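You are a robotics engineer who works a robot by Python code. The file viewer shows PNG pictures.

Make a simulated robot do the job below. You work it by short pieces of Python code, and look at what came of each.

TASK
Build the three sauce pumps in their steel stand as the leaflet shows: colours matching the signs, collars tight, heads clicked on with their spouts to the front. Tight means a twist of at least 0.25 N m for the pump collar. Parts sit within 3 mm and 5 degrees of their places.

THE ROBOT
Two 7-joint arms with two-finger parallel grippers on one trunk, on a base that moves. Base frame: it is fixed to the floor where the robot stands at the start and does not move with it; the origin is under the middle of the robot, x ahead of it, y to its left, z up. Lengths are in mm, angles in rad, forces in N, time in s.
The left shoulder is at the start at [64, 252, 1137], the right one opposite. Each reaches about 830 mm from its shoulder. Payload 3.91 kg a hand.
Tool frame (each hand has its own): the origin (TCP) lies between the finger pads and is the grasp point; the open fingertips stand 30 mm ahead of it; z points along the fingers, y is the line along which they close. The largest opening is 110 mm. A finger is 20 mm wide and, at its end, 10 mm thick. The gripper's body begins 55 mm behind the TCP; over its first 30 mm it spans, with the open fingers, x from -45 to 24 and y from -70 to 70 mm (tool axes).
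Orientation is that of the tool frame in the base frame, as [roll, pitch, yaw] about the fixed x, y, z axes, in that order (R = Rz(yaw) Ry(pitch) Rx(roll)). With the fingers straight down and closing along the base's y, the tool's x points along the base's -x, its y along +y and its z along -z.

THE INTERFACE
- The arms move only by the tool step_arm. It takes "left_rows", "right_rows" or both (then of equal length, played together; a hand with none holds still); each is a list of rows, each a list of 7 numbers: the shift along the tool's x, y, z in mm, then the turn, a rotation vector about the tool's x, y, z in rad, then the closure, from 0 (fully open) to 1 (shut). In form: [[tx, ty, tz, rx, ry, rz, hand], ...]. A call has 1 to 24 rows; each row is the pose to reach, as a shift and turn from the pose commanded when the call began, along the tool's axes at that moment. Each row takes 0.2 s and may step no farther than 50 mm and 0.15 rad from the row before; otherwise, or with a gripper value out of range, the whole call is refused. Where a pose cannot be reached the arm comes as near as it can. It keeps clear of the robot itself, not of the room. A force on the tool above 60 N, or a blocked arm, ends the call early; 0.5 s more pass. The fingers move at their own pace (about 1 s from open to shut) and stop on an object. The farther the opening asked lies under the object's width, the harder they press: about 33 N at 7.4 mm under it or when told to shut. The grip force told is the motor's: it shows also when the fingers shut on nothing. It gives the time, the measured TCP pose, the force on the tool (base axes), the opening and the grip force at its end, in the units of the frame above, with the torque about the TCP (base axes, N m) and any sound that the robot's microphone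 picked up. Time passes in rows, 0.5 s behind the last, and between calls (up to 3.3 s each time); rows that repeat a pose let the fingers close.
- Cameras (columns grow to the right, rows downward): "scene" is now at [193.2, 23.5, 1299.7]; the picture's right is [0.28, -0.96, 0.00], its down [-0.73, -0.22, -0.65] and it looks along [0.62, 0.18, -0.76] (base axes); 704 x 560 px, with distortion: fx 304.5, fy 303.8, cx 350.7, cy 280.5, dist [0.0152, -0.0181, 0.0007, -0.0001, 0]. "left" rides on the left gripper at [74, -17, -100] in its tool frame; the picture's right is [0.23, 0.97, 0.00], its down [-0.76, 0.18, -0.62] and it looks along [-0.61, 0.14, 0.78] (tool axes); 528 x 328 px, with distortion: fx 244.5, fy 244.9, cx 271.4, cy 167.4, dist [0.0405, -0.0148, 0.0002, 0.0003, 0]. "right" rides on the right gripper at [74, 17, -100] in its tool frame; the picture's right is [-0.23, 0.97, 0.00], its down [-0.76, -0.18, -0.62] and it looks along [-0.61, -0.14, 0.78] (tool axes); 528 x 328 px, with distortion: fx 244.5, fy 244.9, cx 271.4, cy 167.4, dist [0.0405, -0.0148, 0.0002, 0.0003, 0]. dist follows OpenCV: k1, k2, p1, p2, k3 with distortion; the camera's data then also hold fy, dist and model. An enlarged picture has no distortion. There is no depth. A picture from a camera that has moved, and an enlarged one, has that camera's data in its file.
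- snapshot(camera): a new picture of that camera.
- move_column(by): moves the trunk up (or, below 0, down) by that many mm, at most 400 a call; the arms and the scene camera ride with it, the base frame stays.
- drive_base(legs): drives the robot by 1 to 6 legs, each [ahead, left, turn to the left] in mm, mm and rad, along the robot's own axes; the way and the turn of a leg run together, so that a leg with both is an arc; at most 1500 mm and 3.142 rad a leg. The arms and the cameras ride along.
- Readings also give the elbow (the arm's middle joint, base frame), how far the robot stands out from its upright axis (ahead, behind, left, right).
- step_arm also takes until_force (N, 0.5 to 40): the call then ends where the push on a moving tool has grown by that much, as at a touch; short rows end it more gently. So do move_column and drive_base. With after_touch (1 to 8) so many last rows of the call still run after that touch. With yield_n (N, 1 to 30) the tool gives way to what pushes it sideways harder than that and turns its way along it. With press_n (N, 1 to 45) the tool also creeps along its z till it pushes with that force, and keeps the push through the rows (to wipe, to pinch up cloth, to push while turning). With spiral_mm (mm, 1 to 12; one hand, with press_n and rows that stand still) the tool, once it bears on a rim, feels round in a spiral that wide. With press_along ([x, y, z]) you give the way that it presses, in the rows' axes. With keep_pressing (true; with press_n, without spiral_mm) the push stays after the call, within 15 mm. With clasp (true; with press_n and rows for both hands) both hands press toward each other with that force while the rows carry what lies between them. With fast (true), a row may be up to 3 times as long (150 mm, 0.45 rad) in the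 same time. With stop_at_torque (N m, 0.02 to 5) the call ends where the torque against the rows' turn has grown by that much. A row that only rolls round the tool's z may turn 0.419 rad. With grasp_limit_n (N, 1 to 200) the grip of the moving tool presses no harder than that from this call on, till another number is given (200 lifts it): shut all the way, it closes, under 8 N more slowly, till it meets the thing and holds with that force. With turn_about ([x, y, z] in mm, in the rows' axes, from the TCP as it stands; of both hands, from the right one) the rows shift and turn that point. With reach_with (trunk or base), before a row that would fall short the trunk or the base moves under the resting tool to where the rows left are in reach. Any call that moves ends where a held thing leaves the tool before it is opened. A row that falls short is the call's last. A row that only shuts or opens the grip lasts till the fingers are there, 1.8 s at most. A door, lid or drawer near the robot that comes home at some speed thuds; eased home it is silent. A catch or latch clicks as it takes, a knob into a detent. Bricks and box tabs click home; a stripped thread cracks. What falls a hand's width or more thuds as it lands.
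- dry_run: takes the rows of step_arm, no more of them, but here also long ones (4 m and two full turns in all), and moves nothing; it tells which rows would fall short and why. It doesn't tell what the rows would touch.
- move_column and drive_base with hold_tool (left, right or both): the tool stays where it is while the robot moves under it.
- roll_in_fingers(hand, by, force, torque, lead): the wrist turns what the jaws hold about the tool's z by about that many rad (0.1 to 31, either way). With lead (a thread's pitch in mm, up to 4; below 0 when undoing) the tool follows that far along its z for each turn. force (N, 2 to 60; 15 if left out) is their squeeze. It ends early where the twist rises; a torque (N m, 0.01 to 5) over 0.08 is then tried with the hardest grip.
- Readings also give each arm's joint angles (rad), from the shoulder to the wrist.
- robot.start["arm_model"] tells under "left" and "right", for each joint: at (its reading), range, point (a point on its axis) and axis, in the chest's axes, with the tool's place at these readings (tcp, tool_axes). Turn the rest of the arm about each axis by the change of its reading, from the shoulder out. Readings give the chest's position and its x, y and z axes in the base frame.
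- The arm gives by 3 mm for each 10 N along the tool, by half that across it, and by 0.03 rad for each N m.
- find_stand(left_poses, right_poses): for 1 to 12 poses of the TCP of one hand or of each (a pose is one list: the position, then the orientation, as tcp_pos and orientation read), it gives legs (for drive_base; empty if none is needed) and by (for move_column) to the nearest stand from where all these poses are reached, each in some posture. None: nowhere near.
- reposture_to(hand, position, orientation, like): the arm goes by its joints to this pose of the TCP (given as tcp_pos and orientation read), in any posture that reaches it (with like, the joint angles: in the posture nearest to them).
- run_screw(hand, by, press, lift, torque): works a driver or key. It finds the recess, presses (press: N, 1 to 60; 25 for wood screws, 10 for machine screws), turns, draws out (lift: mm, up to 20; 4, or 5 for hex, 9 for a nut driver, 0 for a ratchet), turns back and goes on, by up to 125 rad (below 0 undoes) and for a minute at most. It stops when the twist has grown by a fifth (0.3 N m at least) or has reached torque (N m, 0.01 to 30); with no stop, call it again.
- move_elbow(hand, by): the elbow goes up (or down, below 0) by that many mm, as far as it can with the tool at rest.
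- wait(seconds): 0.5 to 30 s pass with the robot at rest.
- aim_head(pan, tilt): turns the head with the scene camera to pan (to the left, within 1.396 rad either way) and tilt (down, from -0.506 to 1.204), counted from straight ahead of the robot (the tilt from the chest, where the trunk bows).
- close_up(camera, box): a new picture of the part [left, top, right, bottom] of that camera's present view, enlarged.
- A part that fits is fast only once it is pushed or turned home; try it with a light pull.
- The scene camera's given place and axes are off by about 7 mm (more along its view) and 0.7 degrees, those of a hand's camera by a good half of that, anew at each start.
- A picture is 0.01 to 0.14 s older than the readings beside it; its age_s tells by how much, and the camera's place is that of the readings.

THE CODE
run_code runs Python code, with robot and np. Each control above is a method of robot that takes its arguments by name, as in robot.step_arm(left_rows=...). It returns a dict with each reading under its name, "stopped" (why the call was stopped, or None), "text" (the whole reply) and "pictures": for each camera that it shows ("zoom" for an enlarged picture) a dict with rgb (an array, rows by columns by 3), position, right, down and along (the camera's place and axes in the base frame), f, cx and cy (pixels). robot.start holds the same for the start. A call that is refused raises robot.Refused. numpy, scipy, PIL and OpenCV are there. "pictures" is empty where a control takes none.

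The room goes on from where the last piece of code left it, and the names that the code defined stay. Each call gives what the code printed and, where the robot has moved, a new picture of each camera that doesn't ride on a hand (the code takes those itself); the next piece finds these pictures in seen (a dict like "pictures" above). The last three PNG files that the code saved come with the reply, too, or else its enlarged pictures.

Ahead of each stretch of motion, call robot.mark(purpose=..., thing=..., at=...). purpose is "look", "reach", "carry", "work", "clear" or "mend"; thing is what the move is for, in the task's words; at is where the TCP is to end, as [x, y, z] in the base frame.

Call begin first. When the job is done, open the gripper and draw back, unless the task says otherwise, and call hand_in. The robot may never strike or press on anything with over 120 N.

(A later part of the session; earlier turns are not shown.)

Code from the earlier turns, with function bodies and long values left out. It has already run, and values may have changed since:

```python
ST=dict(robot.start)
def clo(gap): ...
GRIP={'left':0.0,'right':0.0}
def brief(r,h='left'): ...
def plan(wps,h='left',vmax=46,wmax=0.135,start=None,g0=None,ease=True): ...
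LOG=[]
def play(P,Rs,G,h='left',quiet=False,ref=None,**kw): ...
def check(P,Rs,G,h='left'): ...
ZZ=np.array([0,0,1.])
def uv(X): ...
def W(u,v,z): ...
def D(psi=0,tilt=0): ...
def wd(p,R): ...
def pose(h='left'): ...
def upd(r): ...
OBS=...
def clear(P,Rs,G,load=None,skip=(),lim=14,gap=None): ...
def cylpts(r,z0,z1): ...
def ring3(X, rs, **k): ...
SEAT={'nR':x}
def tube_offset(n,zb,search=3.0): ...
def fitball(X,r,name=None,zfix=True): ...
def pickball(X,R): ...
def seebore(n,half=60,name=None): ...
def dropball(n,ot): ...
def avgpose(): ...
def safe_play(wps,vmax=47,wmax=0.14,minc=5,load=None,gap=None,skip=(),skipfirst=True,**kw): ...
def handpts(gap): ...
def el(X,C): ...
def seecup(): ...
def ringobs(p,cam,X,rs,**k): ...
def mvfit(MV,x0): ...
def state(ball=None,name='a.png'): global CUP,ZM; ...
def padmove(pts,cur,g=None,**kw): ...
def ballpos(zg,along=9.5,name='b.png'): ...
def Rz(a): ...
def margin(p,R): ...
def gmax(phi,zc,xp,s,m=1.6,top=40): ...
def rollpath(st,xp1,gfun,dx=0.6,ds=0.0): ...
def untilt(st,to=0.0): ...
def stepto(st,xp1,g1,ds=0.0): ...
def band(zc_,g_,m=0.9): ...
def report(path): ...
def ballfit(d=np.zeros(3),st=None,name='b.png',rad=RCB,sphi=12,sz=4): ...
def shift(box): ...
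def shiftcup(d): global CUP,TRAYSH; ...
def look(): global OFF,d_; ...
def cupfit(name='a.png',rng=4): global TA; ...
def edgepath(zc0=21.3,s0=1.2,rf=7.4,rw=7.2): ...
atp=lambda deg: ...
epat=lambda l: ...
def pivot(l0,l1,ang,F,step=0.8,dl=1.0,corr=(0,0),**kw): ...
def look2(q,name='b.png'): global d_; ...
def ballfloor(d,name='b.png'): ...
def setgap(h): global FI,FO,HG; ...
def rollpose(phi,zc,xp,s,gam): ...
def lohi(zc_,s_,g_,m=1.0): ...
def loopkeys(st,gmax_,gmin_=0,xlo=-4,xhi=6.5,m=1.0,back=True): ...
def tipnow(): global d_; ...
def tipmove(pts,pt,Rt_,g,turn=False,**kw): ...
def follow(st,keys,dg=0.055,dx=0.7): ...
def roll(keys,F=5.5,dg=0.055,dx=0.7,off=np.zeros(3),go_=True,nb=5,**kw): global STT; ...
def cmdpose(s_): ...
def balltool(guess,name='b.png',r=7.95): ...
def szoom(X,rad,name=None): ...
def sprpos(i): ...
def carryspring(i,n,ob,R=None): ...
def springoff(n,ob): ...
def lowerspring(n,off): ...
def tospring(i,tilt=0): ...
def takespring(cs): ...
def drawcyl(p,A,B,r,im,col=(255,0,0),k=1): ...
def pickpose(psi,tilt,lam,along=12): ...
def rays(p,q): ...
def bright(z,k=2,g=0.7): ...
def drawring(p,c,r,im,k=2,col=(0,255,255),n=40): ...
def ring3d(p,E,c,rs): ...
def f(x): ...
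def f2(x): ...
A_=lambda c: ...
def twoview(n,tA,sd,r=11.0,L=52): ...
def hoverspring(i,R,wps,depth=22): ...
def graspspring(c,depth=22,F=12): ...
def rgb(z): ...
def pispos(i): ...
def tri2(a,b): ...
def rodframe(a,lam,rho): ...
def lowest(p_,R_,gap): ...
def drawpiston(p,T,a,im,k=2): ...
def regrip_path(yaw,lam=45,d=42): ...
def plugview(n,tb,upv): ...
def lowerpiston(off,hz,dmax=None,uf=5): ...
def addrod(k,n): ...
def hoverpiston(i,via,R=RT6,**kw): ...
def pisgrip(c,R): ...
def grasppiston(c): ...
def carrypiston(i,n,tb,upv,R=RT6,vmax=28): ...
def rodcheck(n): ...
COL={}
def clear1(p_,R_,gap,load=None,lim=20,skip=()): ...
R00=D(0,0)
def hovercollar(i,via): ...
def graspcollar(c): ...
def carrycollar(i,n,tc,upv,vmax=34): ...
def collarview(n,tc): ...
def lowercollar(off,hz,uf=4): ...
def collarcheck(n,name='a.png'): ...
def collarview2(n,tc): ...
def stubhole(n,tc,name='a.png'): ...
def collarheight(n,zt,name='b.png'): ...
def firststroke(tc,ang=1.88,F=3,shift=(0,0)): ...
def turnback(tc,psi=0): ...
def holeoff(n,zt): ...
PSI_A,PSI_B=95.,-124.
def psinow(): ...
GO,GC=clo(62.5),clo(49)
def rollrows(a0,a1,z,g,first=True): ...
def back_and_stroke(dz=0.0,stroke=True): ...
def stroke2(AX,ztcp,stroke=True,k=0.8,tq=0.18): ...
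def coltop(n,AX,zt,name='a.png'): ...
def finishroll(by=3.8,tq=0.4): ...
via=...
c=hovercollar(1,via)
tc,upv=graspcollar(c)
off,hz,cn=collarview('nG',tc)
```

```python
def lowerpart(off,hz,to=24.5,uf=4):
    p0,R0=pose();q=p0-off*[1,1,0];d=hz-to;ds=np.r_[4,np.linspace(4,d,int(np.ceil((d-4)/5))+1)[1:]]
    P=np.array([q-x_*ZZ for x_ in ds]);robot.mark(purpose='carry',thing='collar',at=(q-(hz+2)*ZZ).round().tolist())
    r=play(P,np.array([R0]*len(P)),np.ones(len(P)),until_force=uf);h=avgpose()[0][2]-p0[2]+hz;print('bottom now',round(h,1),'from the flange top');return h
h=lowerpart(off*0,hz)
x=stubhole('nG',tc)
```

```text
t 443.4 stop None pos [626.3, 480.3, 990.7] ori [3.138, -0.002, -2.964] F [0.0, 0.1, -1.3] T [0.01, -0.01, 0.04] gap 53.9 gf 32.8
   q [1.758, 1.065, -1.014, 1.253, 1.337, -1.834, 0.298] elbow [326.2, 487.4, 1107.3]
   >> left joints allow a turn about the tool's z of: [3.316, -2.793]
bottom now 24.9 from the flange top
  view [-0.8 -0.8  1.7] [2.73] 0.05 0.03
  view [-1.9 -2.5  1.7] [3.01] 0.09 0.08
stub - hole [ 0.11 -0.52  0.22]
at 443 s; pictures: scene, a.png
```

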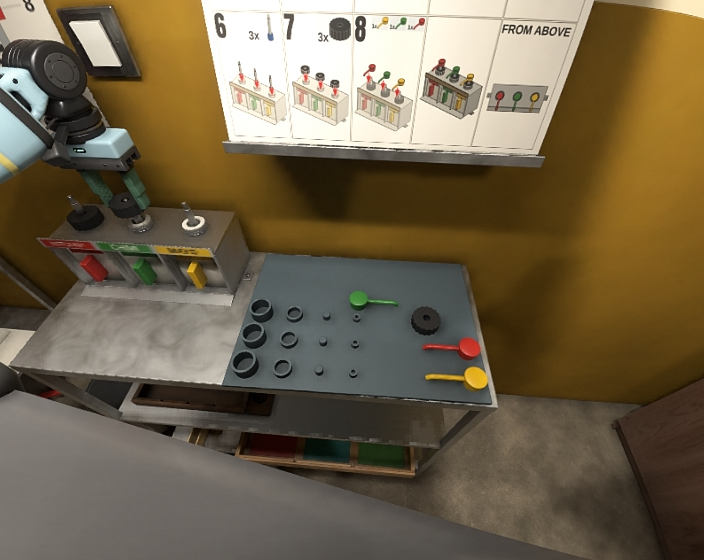

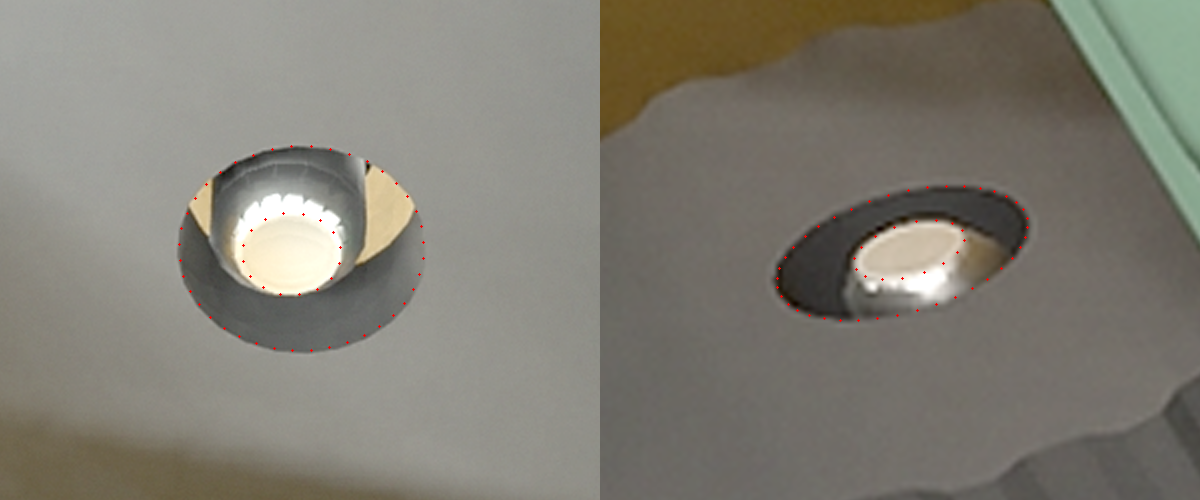

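```python
z_before=avgpose()[0][2]
r=lowercollar(-x*[1,1,0],26.2)
coltop('nG',SEAT['nG']*[1,1,0],946.5)
```

```text
t 445.7 stop stopped in row 9 (left hand): the force on the tool changed by as much as was asked; the commanded pose now lies on the row's line, as far along as the tool got pos [627.2, 481.1, 962.9] ori [3.137, 0.0, -2.96] F [-0.8, 0.2, 0.2] T [-0.01, -0.06, 0.02] gap 53.9 gf 33.0
   q [1.696, 1.068, -1.012, 1.257, 1.332, -1.773, 0.298] elbow [322.2, 487.8, 1096.4]
   >> left joints allow a turn about the tool's z of: [3.316, -2.793] | stopped in row 9 (left hand): the force on the tool changed by as much as was asked; the commanded pose now lies on the row's line, as far along as the tool got
bottom now -2.7 from the flange top
at 446 s; pictures: scene, a.png
```

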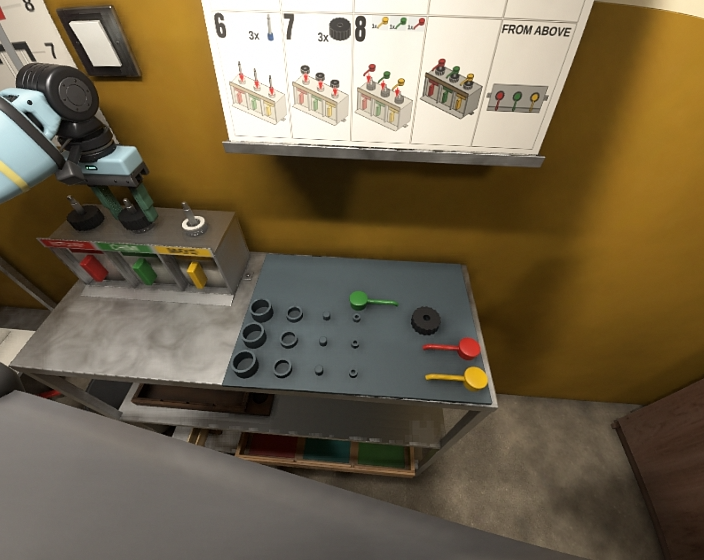

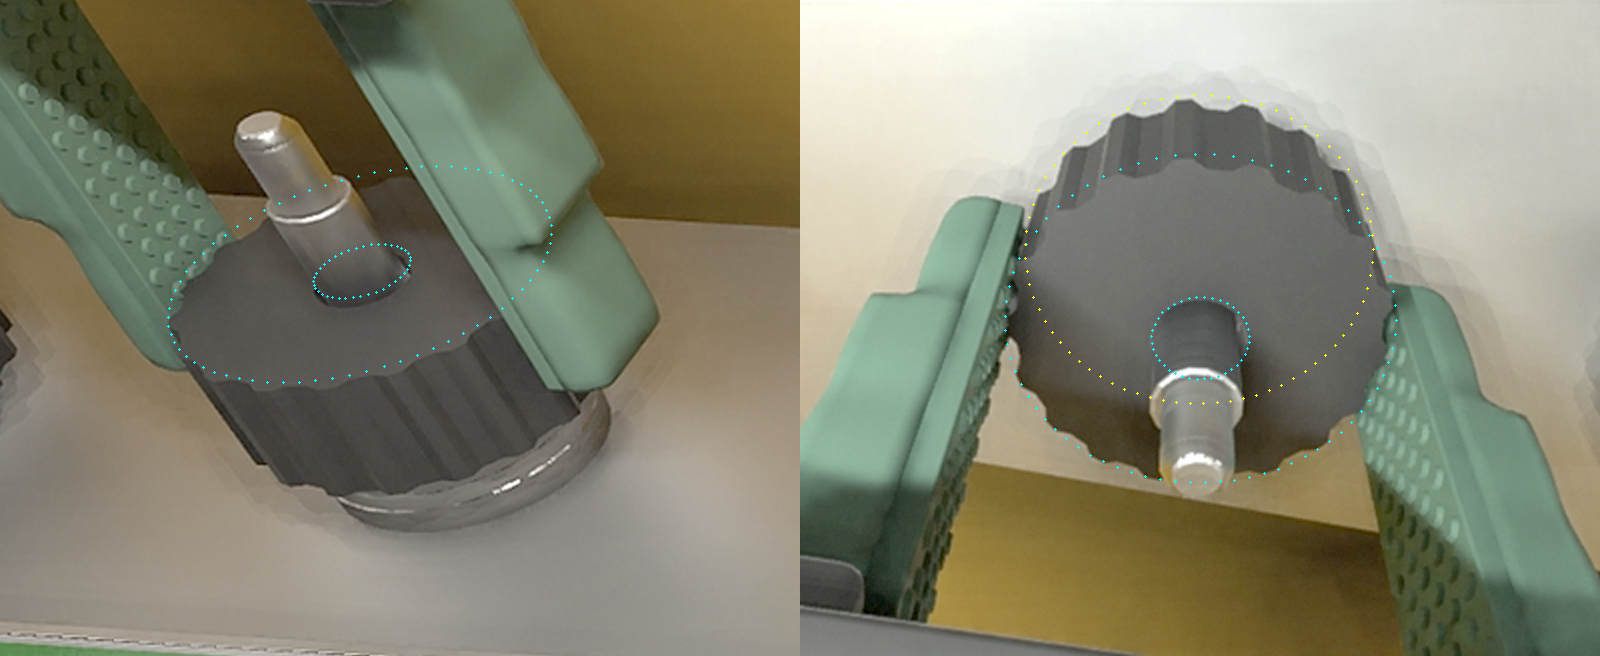

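```python
AXG=W(699.7,365.0,0)
print(psinow(),uv(avgpose()[0]))
r=firststroke(tc,2.16,3)
print(psinow(),uv(avgpose()[0]))
coltop('nG',AXG,944.3)
```

```text
0.4433314948230758 [701.2 365.1 962.6]
t 449.2 stop None pos [624.4, 479.3, 961.1] ori [-3.139, 0.001, 1.156] F [-3.7, -0.4, 0.9] T [-0.05, -0.19, 0.03] gap 53.9 gf 33.1
   q [1.702, 1.077, -1.031, 1.265, 1.347, -1.761, -1.861] elbow [322.3, 490.7, 1100.5]
   >> left joints allow a turn about the tool's z of: [1.047, -4.887]
sank 1.4
-123.75132109394892 [698.9 364.1 961.2]
at 449 s; pictures: scene, a.png
```

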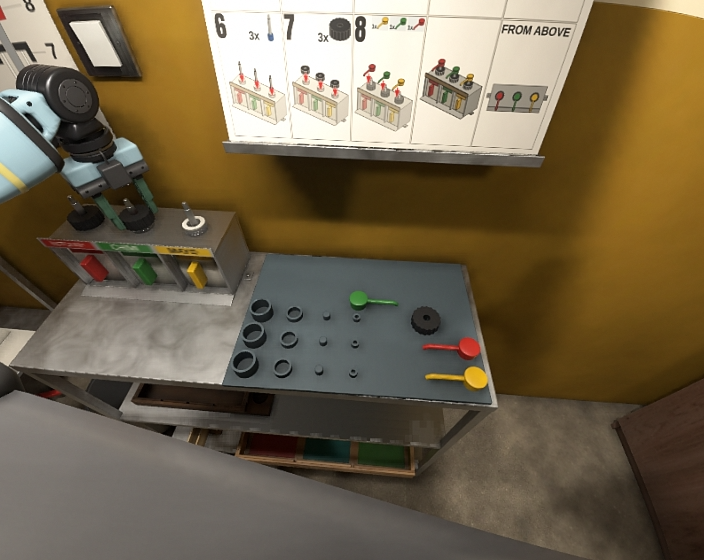

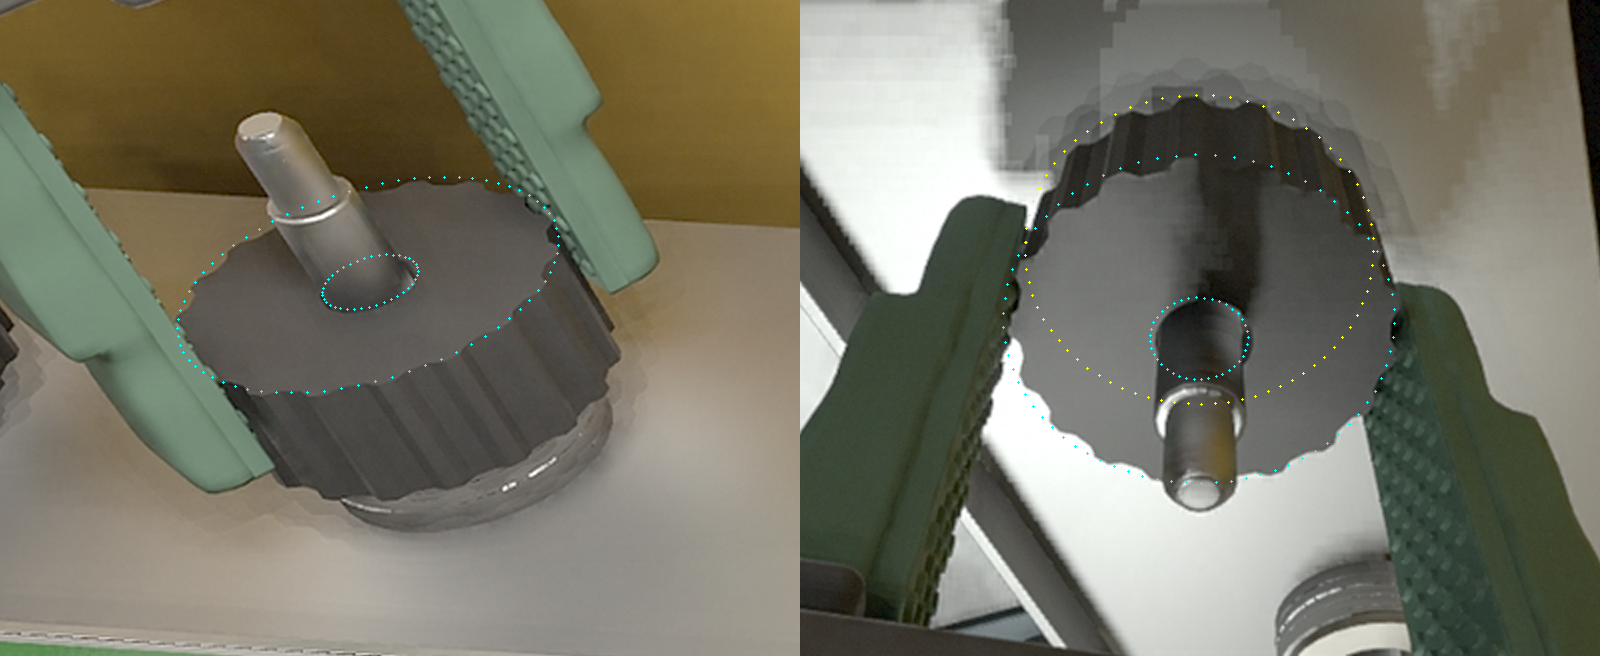

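```python
def stroke2(AX,ztcp,stroke=True,k=0.6,tq=0.18,open_first=False,span=None):
    """turn back open while centring on the axis AX at height ztcp; close, one stroke, open"""
    p1,R1=avgpose();F=np.array(ST['left_force'],float)*open_first
    s=R1.T@(np.r_[AX[:2],ztcp]-p1);f=R1.T@(F*[0.15,0.15,0.3]);sx,sy,dz=float(k*s[0]+f[0]),float(k*s[1]+f[1]),float(s[2]+f[2])
    a=np.radians(psinow()-PSI_A);span=span or np.radians(PSI_A-PSI_B);lead=3*span/6.283
    rows=rollrows(0,a,dz,GO)
    if stroke: rows+=[[0,0,dz,0,0,float(a),GC]]+rollrows(a,a+span,dz+lead/2,GC)+[[0,0,float(dz+lead/2),0,0,float(a+span),GO]]
    for r_ in rows: r_[0],r_[1]=sx,sy
    if open_first: rows=[[0,0,0,0,0,0,GO]]+rows
    assert len(rows)<=24,len(rows)
    r=upd(robot.step_arm(left_rows=rows,**({'stop_at_torque':tq} if stroke else {})));GRIP['left']=GO;LOG.append(r);brief(r);print('   shift',np.round([sx,sy,dz],1),'psi',round(psinow(),1),'tcp',uv(avgpose()[0]));return r
robot.mark(purpose='work',thing='collar',at=(AXG+953*ZZ).round().tolist())
r=stroke2(AXG,960.8,open_first=True,k=0.4)
coltop('nG',AXG,942.5)
```

```text
t 455.5 stop None pos [624.9, 480.0, 960.5] ori [-3.137, 0.004, 1.146] F [-0.3, 0.2, -0.1] T [-0.02, 0.01, -0.01] gap 62.4 gf 0.1
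   q [1.681, 1.07, -1.005, 1.258, 1.333, -1.768, -1.874] elbow [323.0, 485.7, 1097.4]
   >> left joints allow a turn about the tool's z of: [1.047, -4.887]
   shift [ 0.2 -0.4  0.1] psi -124.1 tcp [699.  365.5 960.1]
at 455 s; pictures: scene, a.png
```

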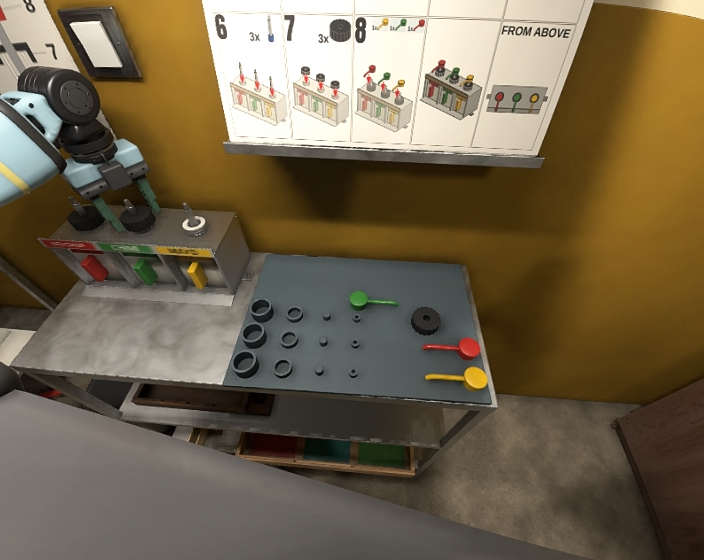

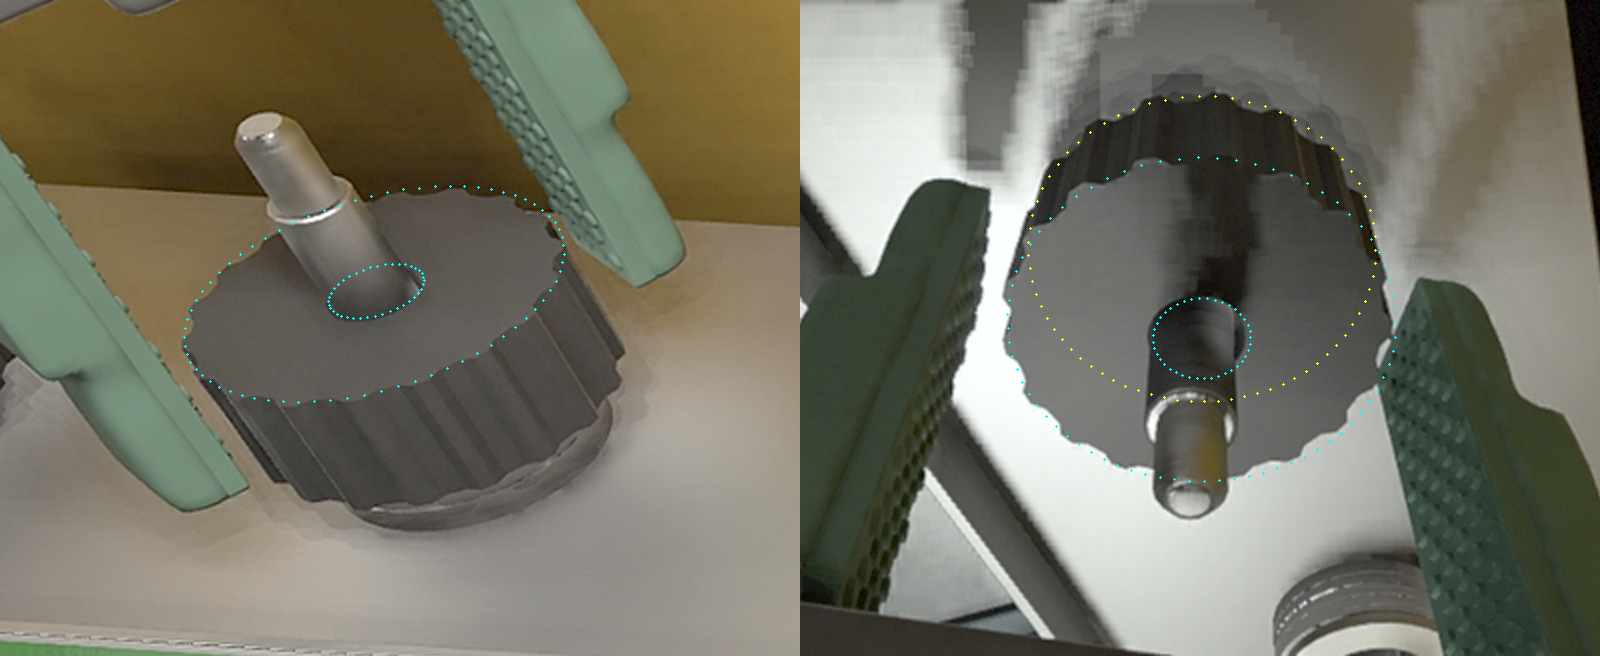

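```python
r=stroke2(AXG,959.0)
assert not r['stopped']
r=stroke2(AXG,957.2)
coltop('nG',AXG,938.8)
```

```text
t 460.7 stop None pos [625.9, 477.9, 957.6] ori [-3.139, 0.002, 1.148] F [-0.5, 0.2, 0.9] T [0.02, 0.01, -0.01] gap 61.8 gf 0.2
   q [1.686, 1.073, -1.028, 1.262, 1.344, -1.751, -1.869] elbow [323.8, 486.8, 1099.8]
   >> left joints allow a turn about the tool's z of: [1.047, -4.887]
   shift [0.  0.5 1.1] psi -124.1 tcp [699.6 362.9 957.2]
t 466.0 stop None pos [625.6, 481.1, 956.6] ori [-3.139, -0.001, 1.155] F [0.1, -0.6, 0.0] T [-0.02, 0.02, -0.04] gap 62.6 gf 0.0
   q [1.684, 1.073, -1.016, 1.258, 1.335, -1.758, -1.869] elbow [322.6, 488.9, 1097.2]
   >> left joints allow a turn about the tool's z of: [1.047, -4.887]
   shift [ 1.1 -0.6  0. ] psi -123.7 tcp [699.5 366.1 956.4]
at 466 s; pictures: scene, a.png
```

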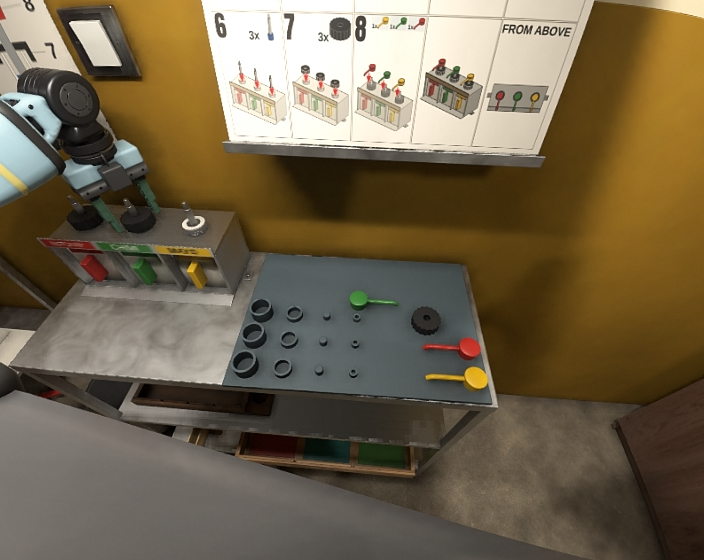

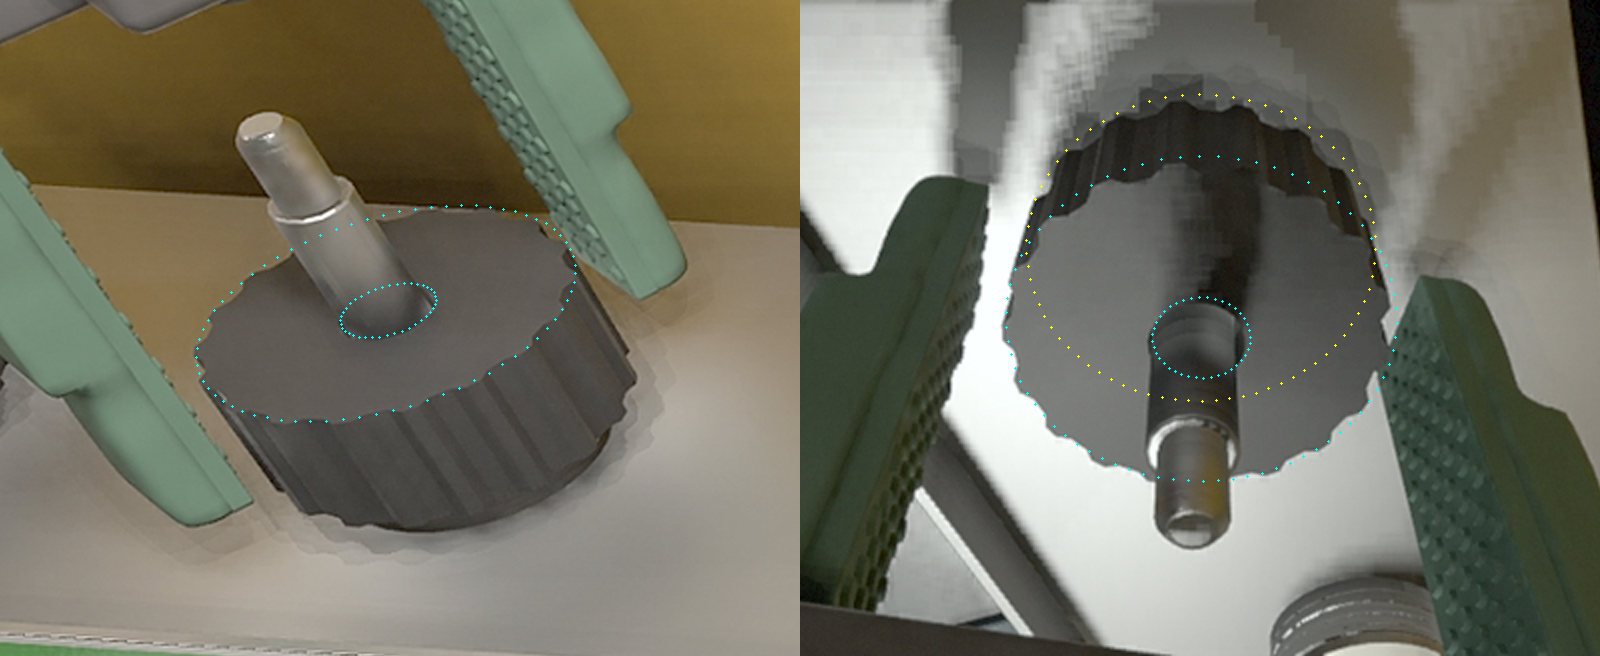

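```python
r=stroke2(AXG,955.4,span=3.0,k=0.5)
assert not r['stopped']
r=stroke2(AXG,954.2,stroke=False,k=0.5)
r=finishroll()
coltop('nG',AXG,936)
```

```text
t 470.9 stop None pos [625.6, 480.5, 955.1] ori [-3.14, -0.005, 1.972] F [-0.3, -0.9, 0.4] T [-0.02, -0.02, -0.02] gap 62.8 gf 0.0
   q [1.662, 1.068, -0.988, 1.264, 1.318, -1.765, -1.051] elbow [324.1, 487.8, 1094.1]
   >> left joints allow a turn about the tool's z of: [1.92, -4.189]
   shift [-0.4  0.4  1. ] psi -76.9 tcp [700.1 365.5 955. ]
t 473.0 stop None pos [626.3, 480.9, 953.3] ori [3.134, 0.003, -1.308] F [0.5, -0.4, -0.5] T [0.01, 0.01, 0.02] gap 62.8 gf 0.2
   q [1.569, 1.026, -0.819, 1.257, 1.23, -1.829, 1.932] elbow [324.9, 478.8, 1077.1]
   >> left joints allow a turn about the tool's z of: [4.887, -1.047]
   shift [-0.2 -0.2  0.8] psi 95.2 tcp [700.3 364.5 953.2]
t 487.2 stop the twist at the wrist rose to the torque asked for pos [625.8, 479.3, 951.0] ori [-3.139, -0.007, 2.706] F [0.1, 0.2, -0.2] T [0.02, 0.01, 0.0] gap 69.0 gf 0.1
   q [1.564, 1.026, -0.815, 1.257, 1.229, -1.827, -0.339] elbow [326.5, 483.9, 1076.8]
   >> fingers rolled: 3.019 | strokes: 3 | stopped: the twist at the wrist rose to the torque asked for
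   psi -34.9 tcp [699.9 364.4 951.5]
at 487 s; pictures: scene, a.png
```

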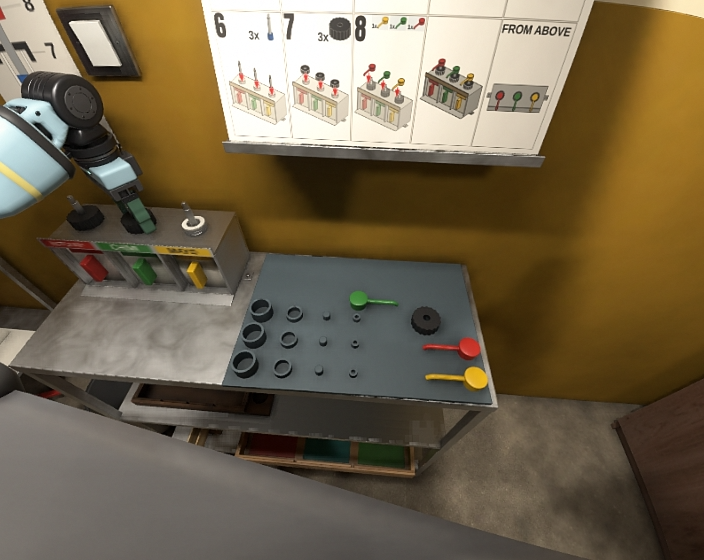

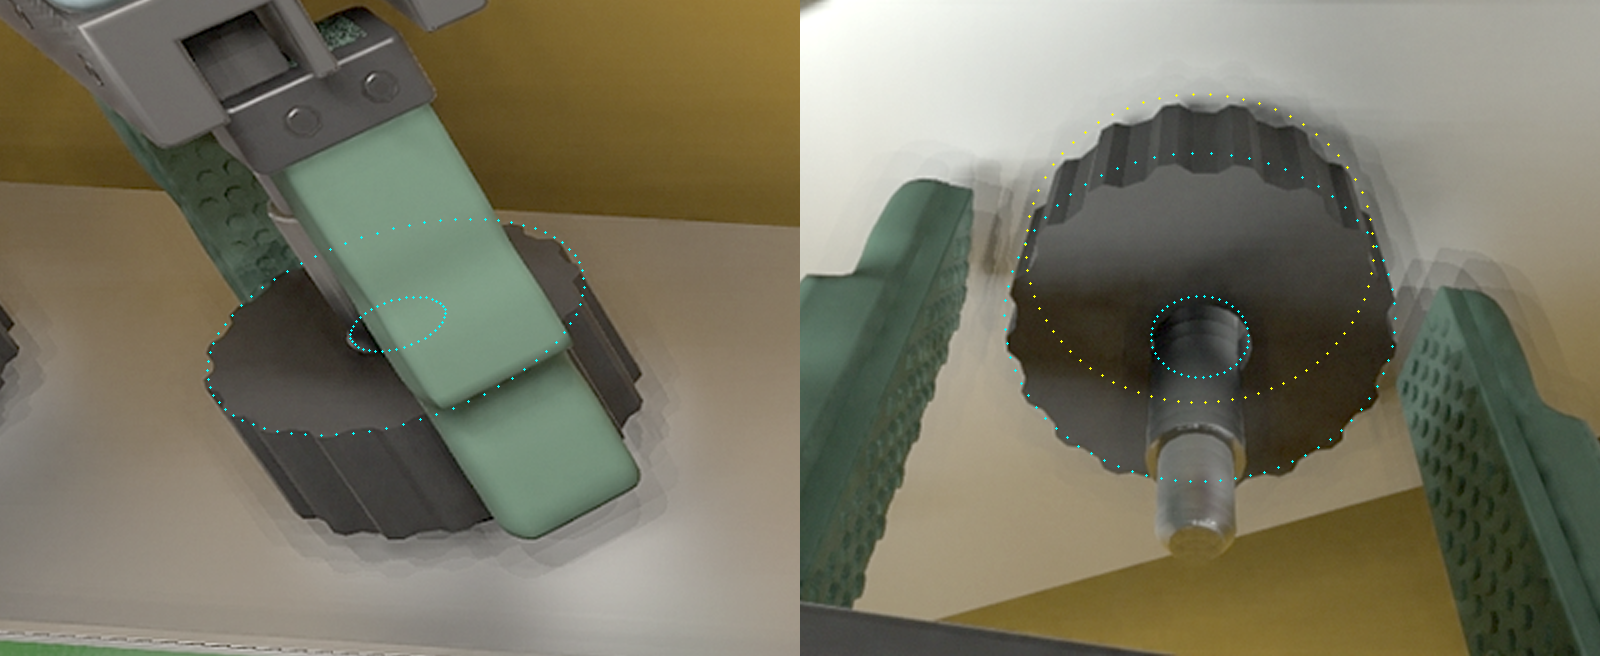

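```python
OBS['cG']=('c',699.7,365,27.5,912,937)
via=[(W(696,366,980),D(-33,0),None),(W(660,358,1010),D(-22,0),None),(W(590,270,990),D(-5,0),None),(W(565,110,925),R00,None),(W(580,-120,875),None,None)]
ref=avgpose();P,Rs,G=plan(via+[(COL[2]+37*ZZ,R00,clo(68))],vmax=47,wmax=0.14,start=ref);print(clear(P,Rs,G,lim=25),check(P,Rs,G),len(P))
print(clear1(COL[2]+17*ZZ,R00,68,lim=30),wd(COL[2]+17*ZZ,R00))
```

```text
({('finger', 'stand'): (16.0, 0), ('finger', 'neck1'): (12.9, 0), ('finger', 'cG'): (6.7, 0), ('wrist', 'switch'): (15.6, 0), ('finger', 'rod1'): (18.0, 2), ('wrist', 'ledge'): (12.3, 16), ('finger', 'col2'): (8.7, 16), ('finger', 'spG'): (21.6, 16)}, 'wrist dist', 391, 572) every row is in reach 17
{('finger', 'mat'): 7.0, ('finger', 'table'): 15.0, ('finger', 'col2'): 6.5, ('finger', 'spG'): 20.5, ('wrist', 'ledge'): 29.6} 576
at 487 s; pictures: scene
```

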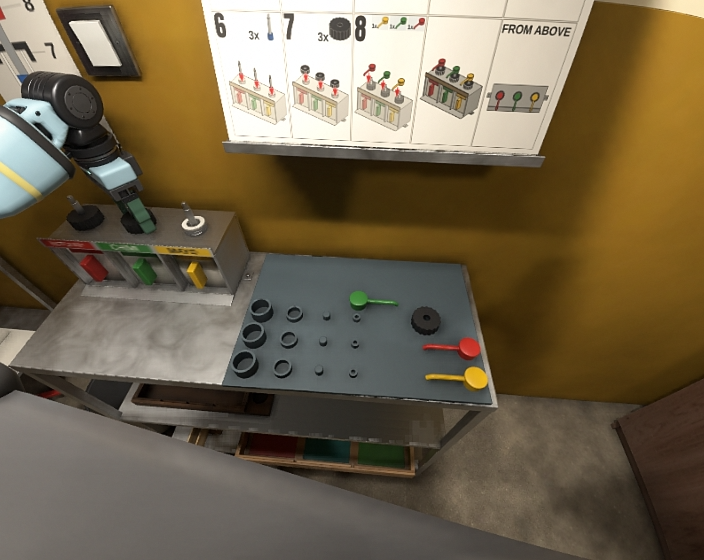

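```python
via=[(W(696,366,980),D(-33,0),None),(W(660,358,1010),D(-22,0),None),(W(590,270,990),D(-5,0),None),(W(560,110,920),R00,None),(W(578,-130,866),None,None)]
c=hovercollar(2,via)
```

```text
({('finger', 'neck1'): (12.9, 0), ('finger', 'cG'): (6.7, 0), ('finger', 'col2'): (8.2, 16), ('wrist', 'ledge'): (12.4, 16)}, 'wrist dist', 386, 572) 17
t 491.2 stop None pos [621.3, -92.6, 843.2] ori [3.138, -0.001, -2.967] F [0.2, 0.0, -0.5] T [-0.02, 0.02, -0.03] gap 68.3 gf 0.1
   q [1.672, -0.024, -1.356, 1.133, 1.154, -1.613, 1.285] elbow [459.3, 168.8, 1034.0]
   >> left joints allow a turn about the tool's z of: [4.189, -2.094]
ring [ 596.8 -200.5  808. ] [6.88] 0.06 [118]
[ 596. -199.  843.]
at 491 s; pictures: scene, a.png
```

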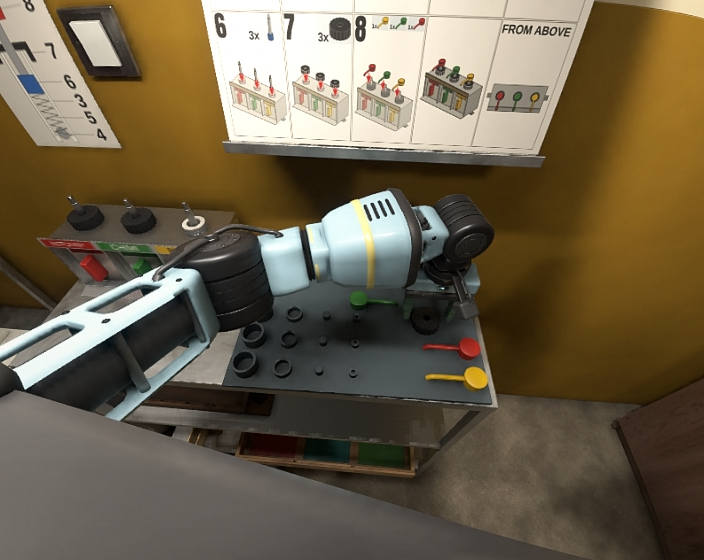

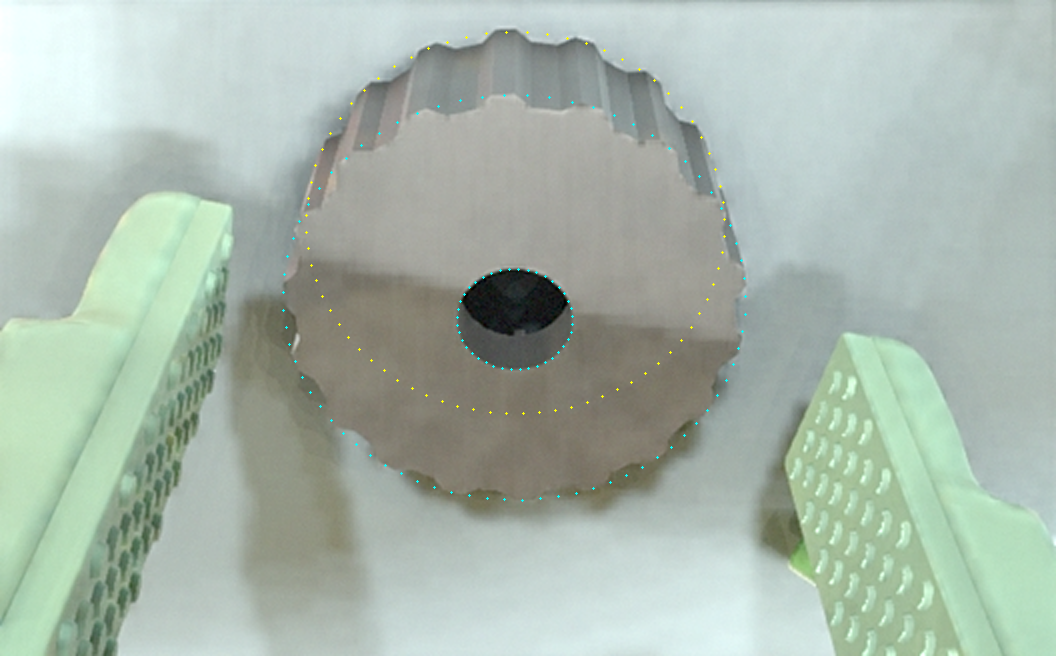

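```python
tc,upv=graspcollar(c)
OBS.pop('col2',None);p0,R0=pose();u_,v_,z_=uv(p0)
tg=SEAT['nY']*[1,1,0]+(976+7+20)*ZZ-R00@tc;ut,vt,zt=uv(tg)
ld=np.vstack([cylpts(27.5,tc[2],tc[2]+20.5),cylpts(14,tc[2]+20,tc[2]+20.5),cylpts(3,tc[2]+20,tc[2]+20.5)])+tc*[1,1,0]
wps=[(W(u_-5,v_+3,z_+22),None,None),(W(560,v_+70,z_+44),None,None),(W(558,80,890),None,None),(W(580,195,965),R00,None),(W(ut-60,vt-14,zt+4),None,None),(W(ut-8,vt-1,zt+5),None,None),(tg,None,None)]
P,Rs,G=plan(wps,vmax=34);print(len(P),clear(P,Rs,G,load=ld,gap=54,lim=25,skip=('mat','table')),check(P,Rs,G))
```

```text
t 492.9 stop None pos [622.6, -93.5, 826.1] ori [-3.142, 0.0, -2.972] F [0.3, 0.6, 0.1] T [0.02, 0.01, 0.02] gap 53.0 gf 33.1
   q [1.648, -0.038, -1.368, 1.094, 1.134, -1.581, 1.26] elbow [455.2, 165.7, 1026.3]
   >> left joints allow a turn about the tool's z of: [4.189, -2.094]
ring [ 597.2 -199.3  808. ] [6.88] 0.06 [118]
hole in tool [-0.23  0.15 18.02] up [-0.002  0.002 -1.   ]
20 ({('wrist', 'ledge'): (16.7, 0), ('load', 'spR'): (11.9, 1), ('load', 'sign'): (23.7, 14), ('load', 'rod0'): (5.5, 19), ('wrist', 'switch'): (17.5, 19)}, 'wrist dist', 391, 568) every row is in reach
at 493 s; pictures: scene, c.png
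```

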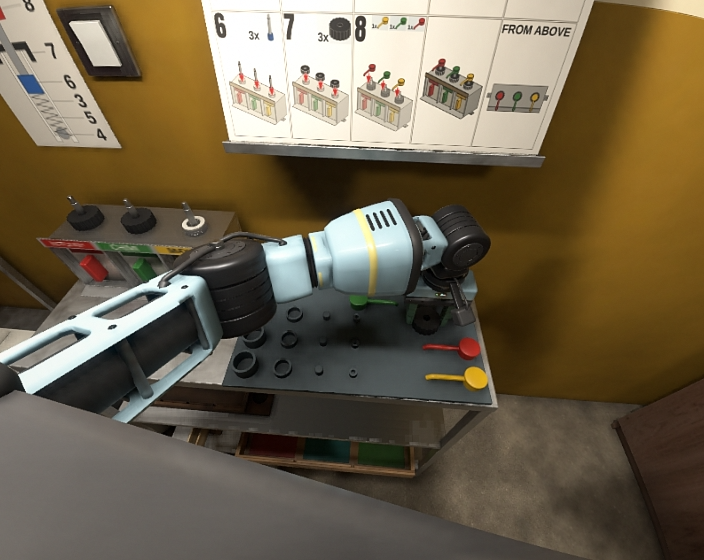

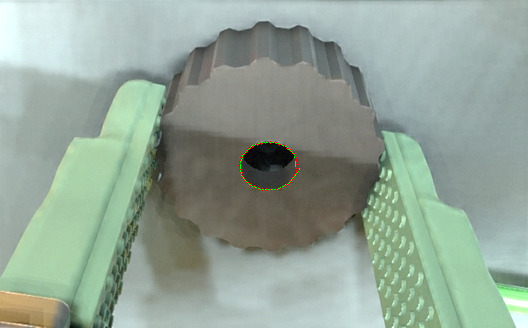

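```python
robot.mark(purpose='carry',thing='collar',at=tg.round().tolist())
r=play(P,Rs,G);assert not r['stopped']
off,hz,cn=collarview('nY',tc)
```

```text
t 497.3 stop None pos [647.3, 374.1, 1020.4] ori [-3.14, -0.006, -2.967] F [-0.8, -0.2, -0.5] T [-0.01, 0.02, -0.01] gap 53.0 gf 33.0
   q [1.895, 0.946, -1.152, 1.379, 1.435, -1.862, 0.574] elbow [364.7, 461.5, 1128.5]
   >> left joints allow a turn about the tool's z of: [3.491, -2.443]
ring [ 702.3  256.7 1003.2] [6.88] 0.1 [118]
ring [701.1 256.4 928.7] [20.37 12.5 ] 0.04 [43, 23]
hole in tool [-0.28  0.17 18.02] collar - neck [1.2 0.2 0. ] bottom above flange 54.5 lean [-0.29 -0.17]
at 497 s; pictures: scene, a.png
```

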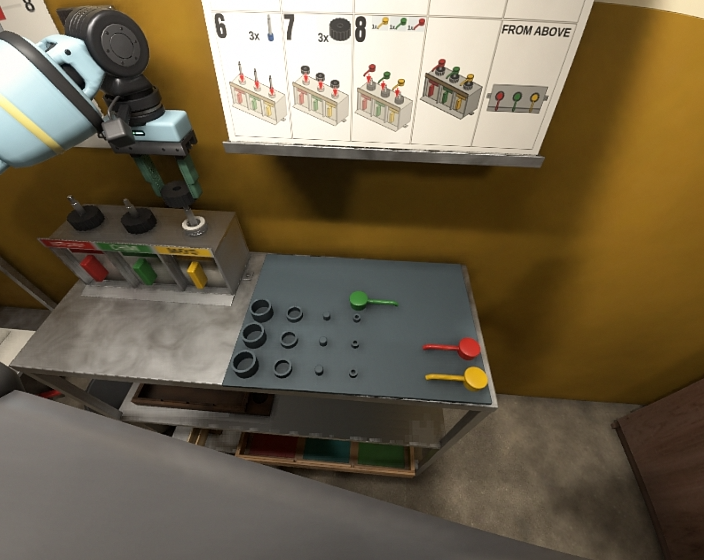

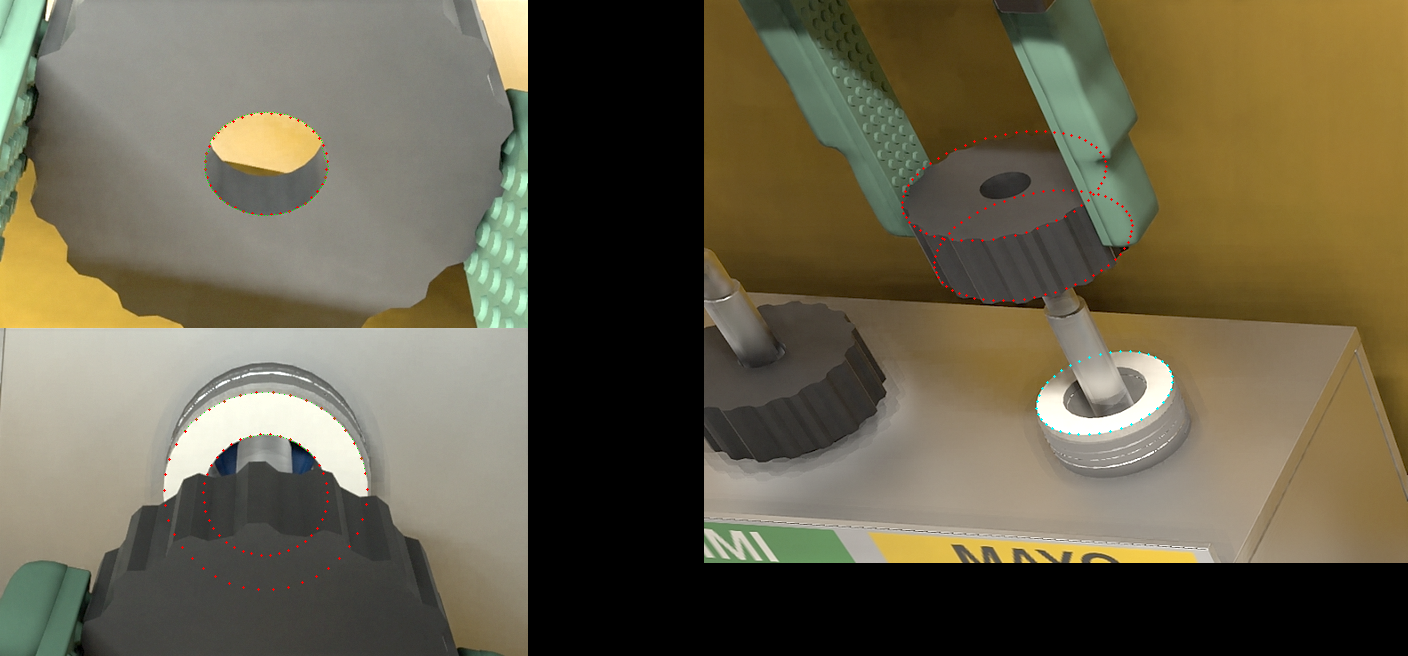

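```python
h=lowerpart(off*0.8,hz,to=23.8)
x=stubhole('nY',tc)
```

```text
t 499.1 stop None pos [645.3, 373.7, 989.4] ori [-3.14, -0.005, -2.967] F [0.2, 0.1, 0.0] T [0.02, 0.02, -0.01] gap 53.0 gf 32.8
   q [1.833, 0.956, -1.155, 1.4, 1.417, -1.803, 0.579] elbow [358.2, 460.8, 1114.1]
   >> left joints allow a turn about the tool's z of: [3.491, -2.443]
bottom now 22.3 from the flange top
  view [-1.2  0.6  5.1] [2.74] 0.05 0.05
  view [-2.4 -0.8  5.1] [2.82] 0.07 0.08
stub - hole [-0.08  0.88  3.37]
at 499 s; pictures: scene, a.png
```

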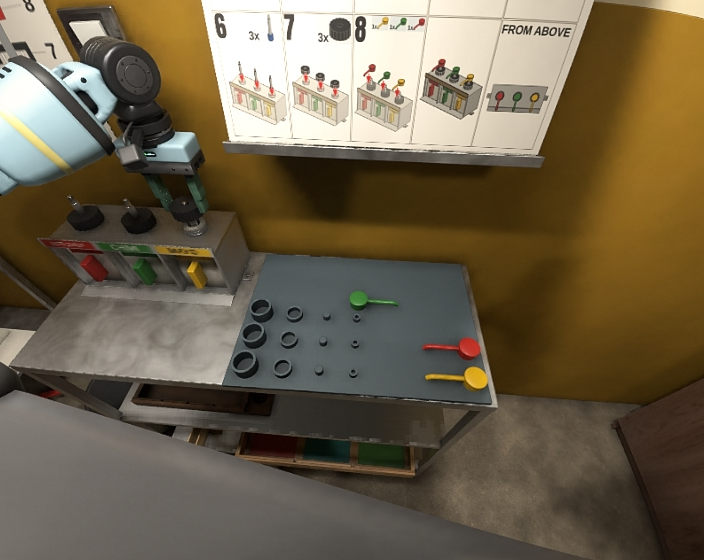

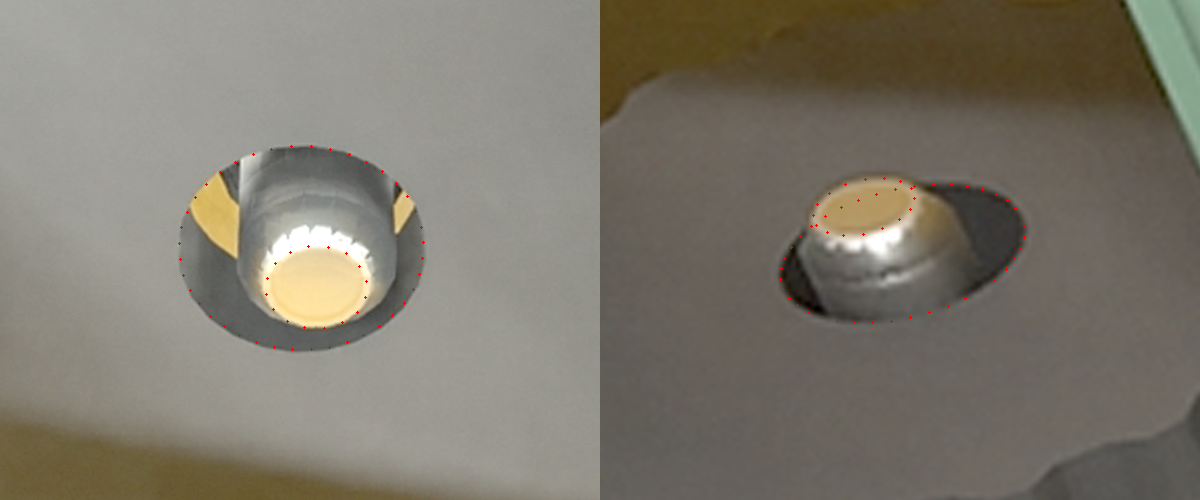

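```python
r=lowercollar(-x*[1,1,0],23.1)
AXY=W(700.0,256.6,0)
coltop('nY',AXY,945.4)
```

```text
t 501.3 stop stopped in row 8 (left hand): the force on the tool changed by as much as was asked; the commanded pose now lies on the row's line, as far along as the tool got pos [643.3, 373.8, 963.3] ori [3.141, -0.006, -2.967] F [0.2, 0.0, 0.9] T [0.01, 0.05, -0.03] gap 53.0 gf 32.9
   q [1.78, 0.963, -1.159, 1.41, 1.4, -1.754, 0.578] elbow [357.8, 467.1, 1105.1]
   >> left joints allow a turn about the tool's z of: [3.491, -2.443] | stopped in row 8 (left hand): the force on the tool changed by as much as was asked; the commanded pose now lies on the row's line, as far along as the tool got
bottom now -2.1 from the flange top
at 501 s; pictures: scene, a.png
```

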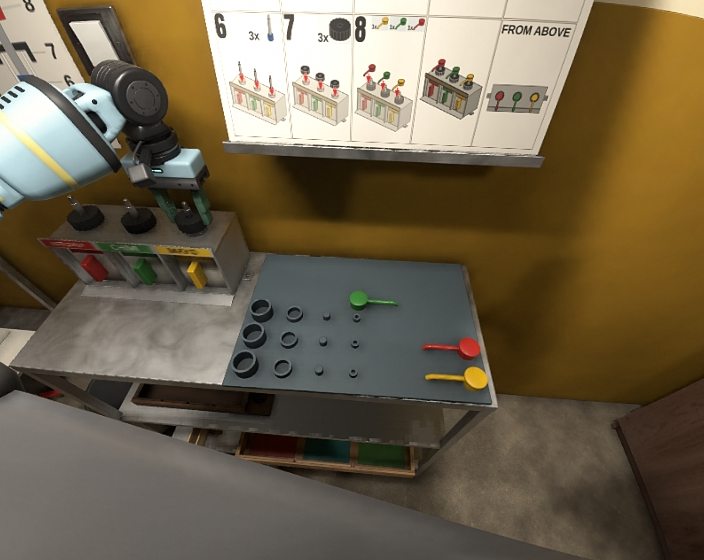

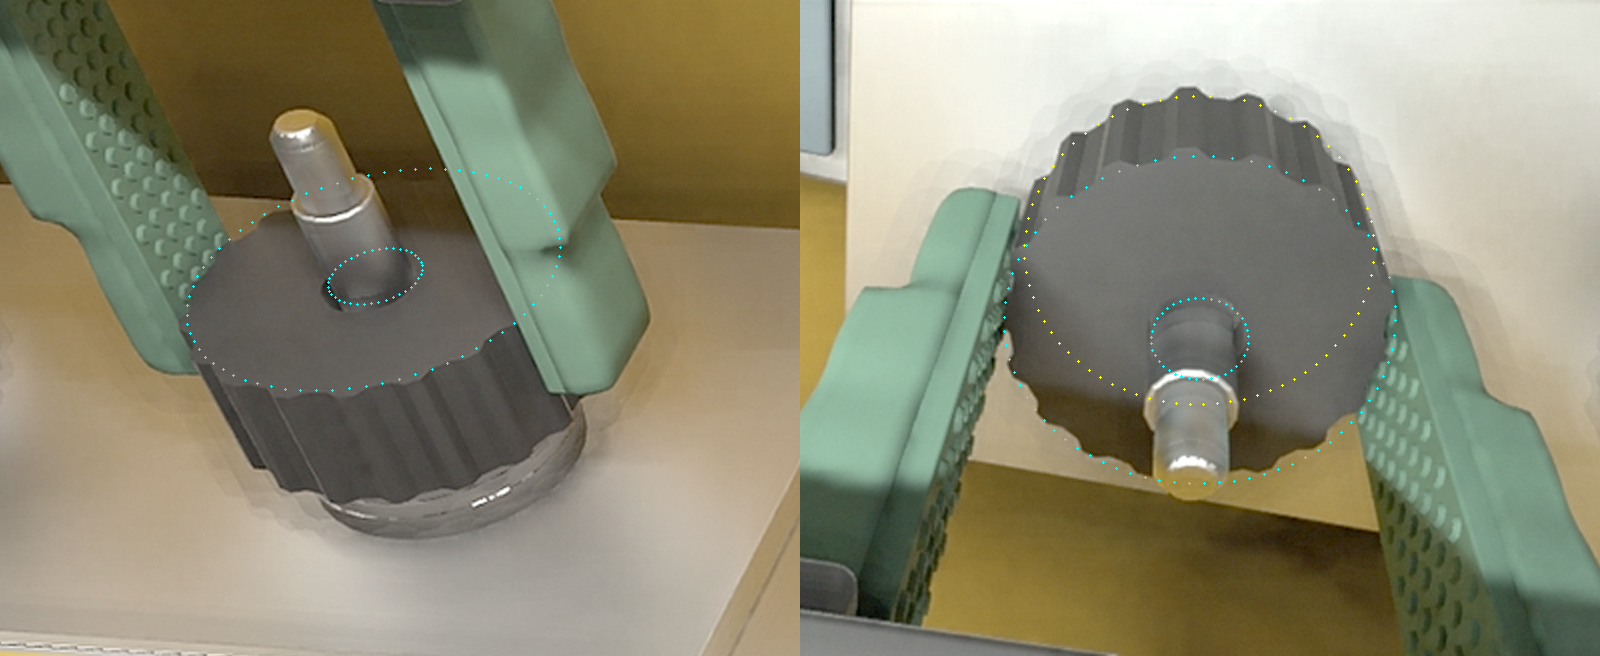

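```python
AXY=W(699.1,256.6,0)
r=firststroke(tc,2.16,3)
print(psinow(),uv(avgpose()[0]))
coltop('nY',AXY,944.3)
```

```text
t 504.7 stop None pos [643.1, 372.3, 961.6] ori [-3.141, 0.005, 1.151] F [-6.2, -2.5, 1.1] T [0.0, 0.0, 0.02] gap 53.0 gf 32.5
   q [1.777, 0.967, -1.161, 1.414, 1.403, -1.749, -1.587] elbow [355.3, 466.9, 1100.6]
   >> left joints allow a turn about the tool's z of: [1.396, -4.538]
sank 1.9
-124.01394498592485 [698.2 256.2 961.5]
at 505 s; pictures: scene, a.png
```

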